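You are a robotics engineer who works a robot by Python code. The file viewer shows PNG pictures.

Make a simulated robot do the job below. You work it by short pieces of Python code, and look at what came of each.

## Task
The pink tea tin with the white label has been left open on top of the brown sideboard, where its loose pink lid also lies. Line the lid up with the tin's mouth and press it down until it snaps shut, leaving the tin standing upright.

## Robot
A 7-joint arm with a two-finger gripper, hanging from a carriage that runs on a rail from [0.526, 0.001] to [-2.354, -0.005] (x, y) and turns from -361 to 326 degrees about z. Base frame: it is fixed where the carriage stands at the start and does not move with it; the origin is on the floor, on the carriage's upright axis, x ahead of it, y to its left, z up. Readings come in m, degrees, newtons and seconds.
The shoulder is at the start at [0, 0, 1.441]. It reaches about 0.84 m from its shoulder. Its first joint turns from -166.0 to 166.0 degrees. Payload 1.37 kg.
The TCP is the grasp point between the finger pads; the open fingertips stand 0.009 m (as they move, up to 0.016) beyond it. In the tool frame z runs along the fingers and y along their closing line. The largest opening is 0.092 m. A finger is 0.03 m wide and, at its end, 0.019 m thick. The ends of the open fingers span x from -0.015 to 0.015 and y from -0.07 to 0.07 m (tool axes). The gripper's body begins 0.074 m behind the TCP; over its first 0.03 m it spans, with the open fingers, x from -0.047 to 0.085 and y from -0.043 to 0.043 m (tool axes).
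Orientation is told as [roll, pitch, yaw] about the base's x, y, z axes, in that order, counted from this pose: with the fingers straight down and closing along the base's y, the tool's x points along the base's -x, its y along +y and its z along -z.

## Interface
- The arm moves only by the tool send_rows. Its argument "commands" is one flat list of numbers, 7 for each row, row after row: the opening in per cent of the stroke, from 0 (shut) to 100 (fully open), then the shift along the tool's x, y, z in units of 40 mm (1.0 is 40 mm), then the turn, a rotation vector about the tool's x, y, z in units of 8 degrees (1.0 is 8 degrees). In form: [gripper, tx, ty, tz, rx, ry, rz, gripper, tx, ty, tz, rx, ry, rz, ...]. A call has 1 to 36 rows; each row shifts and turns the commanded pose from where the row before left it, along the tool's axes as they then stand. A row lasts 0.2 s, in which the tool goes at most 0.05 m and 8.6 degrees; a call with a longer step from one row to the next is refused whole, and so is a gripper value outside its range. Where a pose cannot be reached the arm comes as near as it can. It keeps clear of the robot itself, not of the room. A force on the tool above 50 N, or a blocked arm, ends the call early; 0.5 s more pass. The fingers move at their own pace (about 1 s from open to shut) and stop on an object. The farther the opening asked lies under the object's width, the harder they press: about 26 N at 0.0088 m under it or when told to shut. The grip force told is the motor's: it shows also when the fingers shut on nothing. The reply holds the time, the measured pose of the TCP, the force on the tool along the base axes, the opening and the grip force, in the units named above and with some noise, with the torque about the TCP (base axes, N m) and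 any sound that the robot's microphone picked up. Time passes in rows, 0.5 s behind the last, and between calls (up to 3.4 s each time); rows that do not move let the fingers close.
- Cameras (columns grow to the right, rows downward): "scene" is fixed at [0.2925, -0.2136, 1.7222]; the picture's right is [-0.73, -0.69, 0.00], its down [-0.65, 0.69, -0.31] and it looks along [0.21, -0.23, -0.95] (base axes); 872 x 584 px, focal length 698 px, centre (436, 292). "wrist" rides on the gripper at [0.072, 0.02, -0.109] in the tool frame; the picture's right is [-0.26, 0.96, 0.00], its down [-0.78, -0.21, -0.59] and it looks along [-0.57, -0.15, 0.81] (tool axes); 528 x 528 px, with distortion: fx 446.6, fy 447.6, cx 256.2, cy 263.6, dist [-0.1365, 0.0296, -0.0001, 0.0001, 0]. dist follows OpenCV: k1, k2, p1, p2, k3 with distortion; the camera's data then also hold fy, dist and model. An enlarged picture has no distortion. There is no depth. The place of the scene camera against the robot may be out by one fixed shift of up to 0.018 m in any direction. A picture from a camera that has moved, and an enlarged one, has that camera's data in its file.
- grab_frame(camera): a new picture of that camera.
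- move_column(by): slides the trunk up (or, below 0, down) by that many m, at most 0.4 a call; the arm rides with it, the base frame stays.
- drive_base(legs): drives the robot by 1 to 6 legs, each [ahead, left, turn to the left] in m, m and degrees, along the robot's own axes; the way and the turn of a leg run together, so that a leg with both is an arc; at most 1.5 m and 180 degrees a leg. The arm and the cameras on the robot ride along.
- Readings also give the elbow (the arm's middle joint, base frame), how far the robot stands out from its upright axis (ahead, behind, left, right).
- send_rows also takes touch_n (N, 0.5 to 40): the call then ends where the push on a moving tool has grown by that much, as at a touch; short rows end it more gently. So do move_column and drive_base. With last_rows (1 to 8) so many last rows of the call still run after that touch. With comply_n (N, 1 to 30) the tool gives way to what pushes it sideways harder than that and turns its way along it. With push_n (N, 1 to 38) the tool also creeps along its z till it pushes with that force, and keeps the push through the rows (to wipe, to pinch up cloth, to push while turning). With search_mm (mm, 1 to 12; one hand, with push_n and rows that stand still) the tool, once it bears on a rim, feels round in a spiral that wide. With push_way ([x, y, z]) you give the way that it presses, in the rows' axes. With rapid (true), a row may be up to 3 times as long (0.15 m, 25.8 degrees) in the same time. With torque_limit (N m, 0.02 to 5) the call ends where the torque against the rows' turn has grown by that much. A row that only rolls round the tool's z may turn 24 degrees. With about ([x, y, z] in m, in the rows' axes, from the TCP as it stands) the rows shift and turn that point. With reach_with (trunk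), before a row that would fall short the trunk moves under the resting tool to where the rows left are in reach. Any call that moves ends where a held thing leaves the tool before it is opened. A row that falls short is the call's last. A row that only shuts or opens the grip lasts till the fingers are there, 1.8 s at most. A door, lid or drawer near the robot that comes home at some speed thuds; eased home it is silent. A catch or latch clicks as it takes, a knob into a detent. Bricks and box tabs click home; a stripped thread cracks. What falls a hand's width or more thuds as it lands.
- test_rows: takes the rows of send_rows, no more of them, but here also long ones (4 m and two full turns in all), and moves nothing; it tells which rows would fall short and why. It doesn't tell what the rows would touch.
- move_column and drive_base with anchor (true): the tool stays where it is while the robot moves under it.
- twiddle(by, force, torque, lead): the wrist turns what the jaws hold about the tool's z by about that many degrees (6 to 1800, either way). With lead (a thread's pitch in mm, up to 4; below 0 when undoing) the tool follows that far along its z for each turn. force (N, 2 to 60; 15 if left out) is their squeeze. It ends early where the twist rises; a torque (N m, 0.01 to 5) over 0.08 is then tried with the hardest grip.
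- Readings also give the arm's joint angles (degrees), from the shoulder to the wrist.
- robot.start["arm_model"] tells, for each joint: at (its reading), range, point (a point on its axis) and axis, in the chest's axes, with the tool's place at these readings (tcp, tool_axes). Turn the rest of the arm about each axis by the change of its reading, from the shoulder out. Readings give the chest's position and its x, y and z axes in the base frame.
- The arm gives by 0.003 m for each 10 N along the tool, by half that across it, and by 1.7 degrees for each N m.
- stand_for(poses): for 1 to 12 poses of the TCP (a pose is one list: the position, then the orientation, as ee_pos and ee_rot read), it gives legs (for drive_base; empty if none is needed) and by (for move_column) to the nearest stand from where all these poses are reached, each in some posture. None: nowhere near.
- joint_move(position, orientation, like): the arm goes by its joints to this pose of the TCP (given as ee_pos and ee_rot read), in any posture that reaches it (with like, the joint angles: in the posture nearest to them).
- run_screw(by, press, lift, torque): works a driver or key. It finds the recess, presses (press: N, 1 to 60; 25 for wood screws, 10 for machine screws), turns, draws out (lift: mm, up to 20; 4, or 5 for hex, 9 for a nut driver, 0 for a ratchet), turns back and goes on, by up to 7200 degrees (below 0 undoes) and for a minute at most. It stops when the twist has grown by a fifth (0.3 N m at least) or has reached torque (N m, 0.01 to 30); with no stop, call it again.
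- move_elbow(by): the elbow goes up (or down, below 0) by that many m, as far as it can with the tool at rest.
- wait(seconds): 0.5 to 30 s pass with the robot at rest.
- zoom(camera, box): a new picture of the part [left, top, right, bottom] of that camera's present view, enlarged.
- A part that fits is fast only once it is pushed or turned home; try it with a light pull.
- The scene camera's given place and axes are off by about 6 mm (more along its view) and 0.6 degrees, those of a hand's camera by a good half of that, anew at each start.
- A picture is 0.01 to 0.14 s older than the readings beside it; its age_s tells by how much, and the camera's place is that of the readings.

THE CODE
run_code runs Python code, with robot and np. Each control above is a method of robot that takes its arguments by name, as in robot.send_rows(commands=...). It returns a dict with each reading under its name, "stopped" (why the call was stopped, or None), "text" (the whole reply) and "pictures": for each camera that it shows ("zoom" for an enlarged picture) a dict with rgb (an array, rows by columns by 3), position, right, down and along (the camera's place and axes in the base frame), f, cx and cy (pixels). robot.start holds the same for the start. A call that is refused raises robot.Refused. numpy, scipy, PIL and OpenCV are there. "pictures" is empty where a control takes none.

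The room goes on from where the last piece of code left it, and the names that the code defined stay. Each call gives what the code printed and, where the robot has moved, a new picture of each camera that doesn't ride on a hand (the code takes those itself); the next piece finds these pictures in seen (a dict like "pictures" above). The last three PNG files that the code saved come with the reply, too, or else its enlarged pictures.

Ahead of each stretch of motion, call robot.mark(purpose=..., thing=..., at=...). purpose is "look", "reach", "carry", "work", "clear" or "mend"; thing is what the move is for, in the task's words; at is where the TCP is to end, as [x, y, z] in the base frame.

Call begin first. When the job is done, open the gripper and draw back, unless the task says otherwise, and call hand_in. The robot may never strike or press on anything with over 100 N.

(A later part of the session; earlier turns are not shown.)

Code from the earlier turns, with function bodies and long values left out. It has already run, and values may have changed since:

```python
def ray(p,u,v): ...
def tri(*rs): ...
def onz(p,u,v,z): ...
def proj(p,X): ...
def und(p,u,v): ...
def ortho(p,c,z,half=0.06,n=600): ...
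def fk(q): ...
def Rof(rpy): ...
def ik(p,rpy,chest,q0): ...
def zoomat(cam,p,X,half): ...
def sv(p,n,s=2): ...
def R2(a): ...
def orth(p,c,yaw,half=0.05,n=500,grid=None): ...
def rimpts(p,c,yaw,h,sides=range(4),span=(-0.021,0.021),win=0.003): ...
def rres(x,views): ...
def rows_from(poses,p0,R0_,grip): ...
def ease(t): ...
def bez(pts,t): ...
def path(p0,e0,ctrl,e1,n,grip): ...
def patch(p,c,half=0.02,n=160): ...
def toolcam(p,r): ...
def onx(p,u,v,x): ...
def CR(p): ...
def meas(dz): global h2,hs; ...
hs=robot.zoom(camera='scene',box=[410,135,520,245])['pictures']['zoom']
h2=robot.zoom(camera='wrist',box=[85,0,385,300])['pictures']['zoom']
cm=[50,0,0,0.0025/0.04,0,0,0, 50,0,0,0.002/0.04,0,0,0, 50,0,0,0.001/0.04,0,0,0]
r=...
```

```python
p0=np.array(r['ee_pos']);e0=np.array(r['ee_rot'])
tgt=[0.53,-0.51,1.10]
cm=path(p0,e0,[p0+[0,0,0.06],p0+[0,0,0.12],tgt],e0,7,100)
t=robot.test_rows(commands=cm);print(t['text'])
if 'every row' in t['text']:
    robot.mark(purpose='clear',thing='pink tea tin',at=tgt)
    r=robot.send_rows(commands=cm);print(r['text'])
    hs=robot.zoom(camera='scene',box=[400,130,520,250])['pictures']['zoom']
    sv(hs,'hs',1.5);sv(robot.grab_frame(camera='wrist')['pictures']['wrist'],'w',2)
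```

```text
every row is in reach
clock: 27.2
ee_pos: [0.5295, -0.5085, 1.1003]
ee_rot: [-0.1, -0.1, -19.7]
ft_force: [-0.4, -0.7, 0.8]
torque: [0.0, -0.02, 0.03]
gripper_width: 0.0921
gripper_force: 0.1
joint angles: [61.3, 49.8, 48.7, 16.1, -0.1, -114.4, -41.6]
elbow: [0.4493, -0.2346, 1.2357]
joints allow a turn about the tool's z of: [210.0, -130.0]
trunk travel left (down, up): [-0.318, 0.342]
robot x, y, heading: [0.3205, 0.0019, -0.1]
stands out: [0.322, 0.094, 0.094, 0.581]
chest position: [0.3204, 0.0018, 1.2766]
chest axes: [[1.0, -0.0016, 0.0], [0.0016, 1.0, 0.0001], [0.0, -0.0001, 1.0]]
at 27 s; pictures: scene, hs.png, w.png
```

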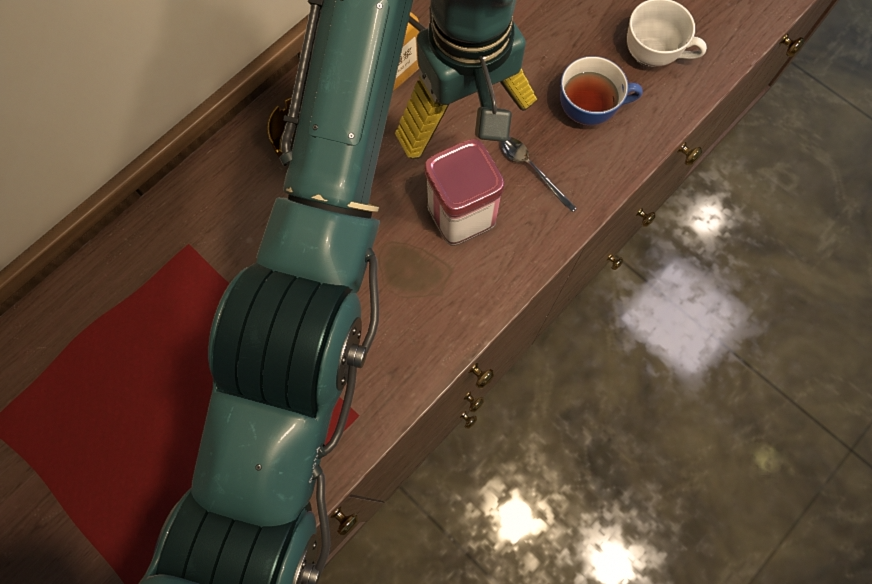

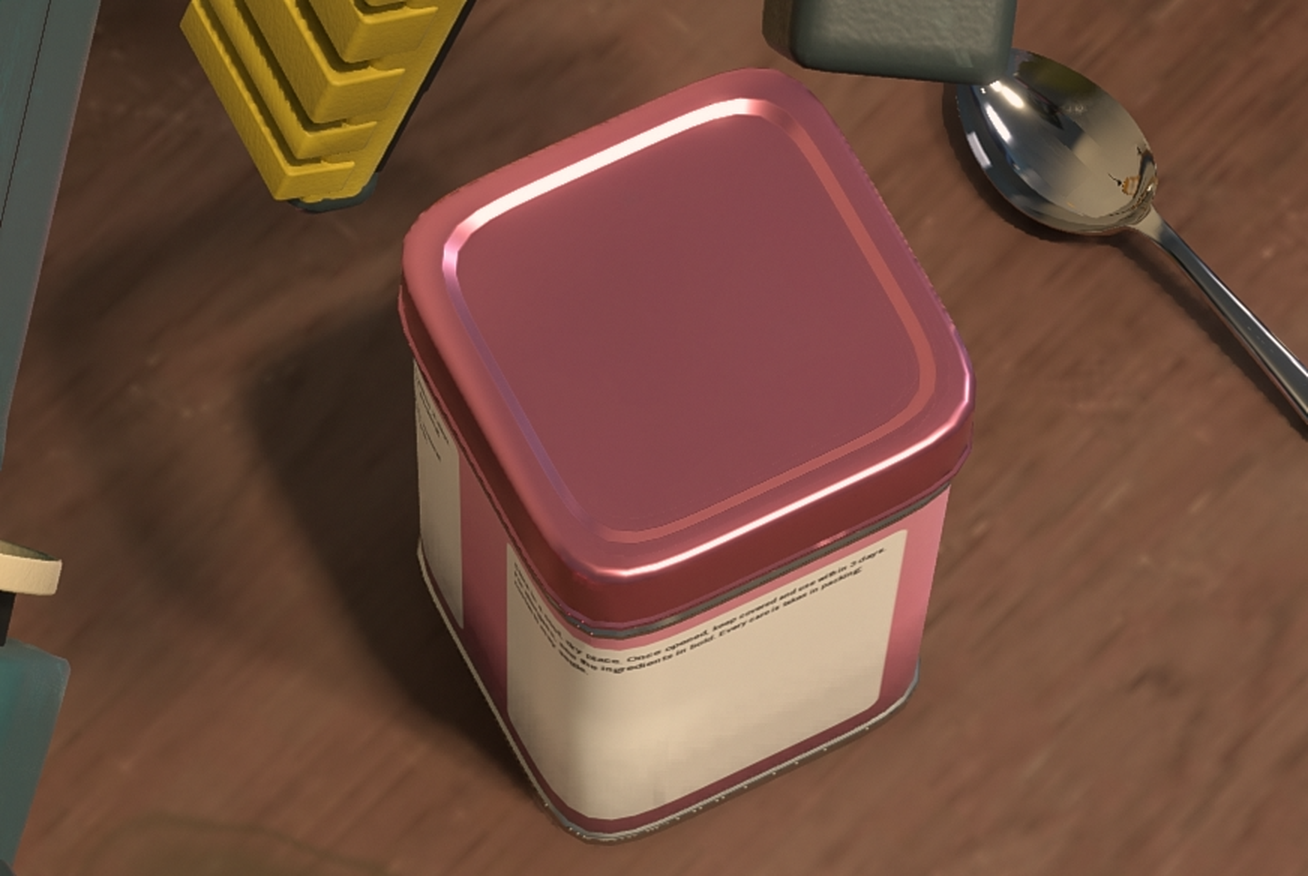

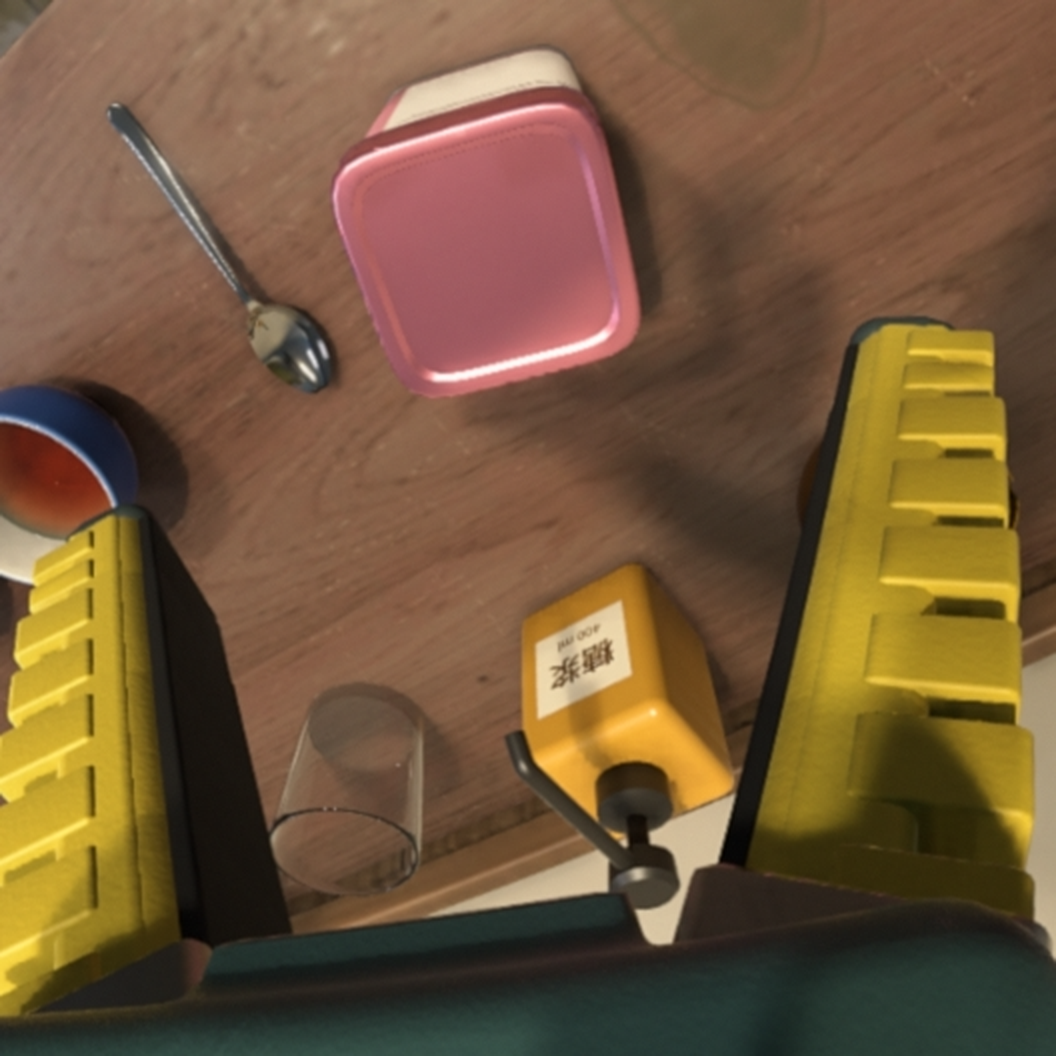

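Request:
hand_in()

```text
Handed in.
```

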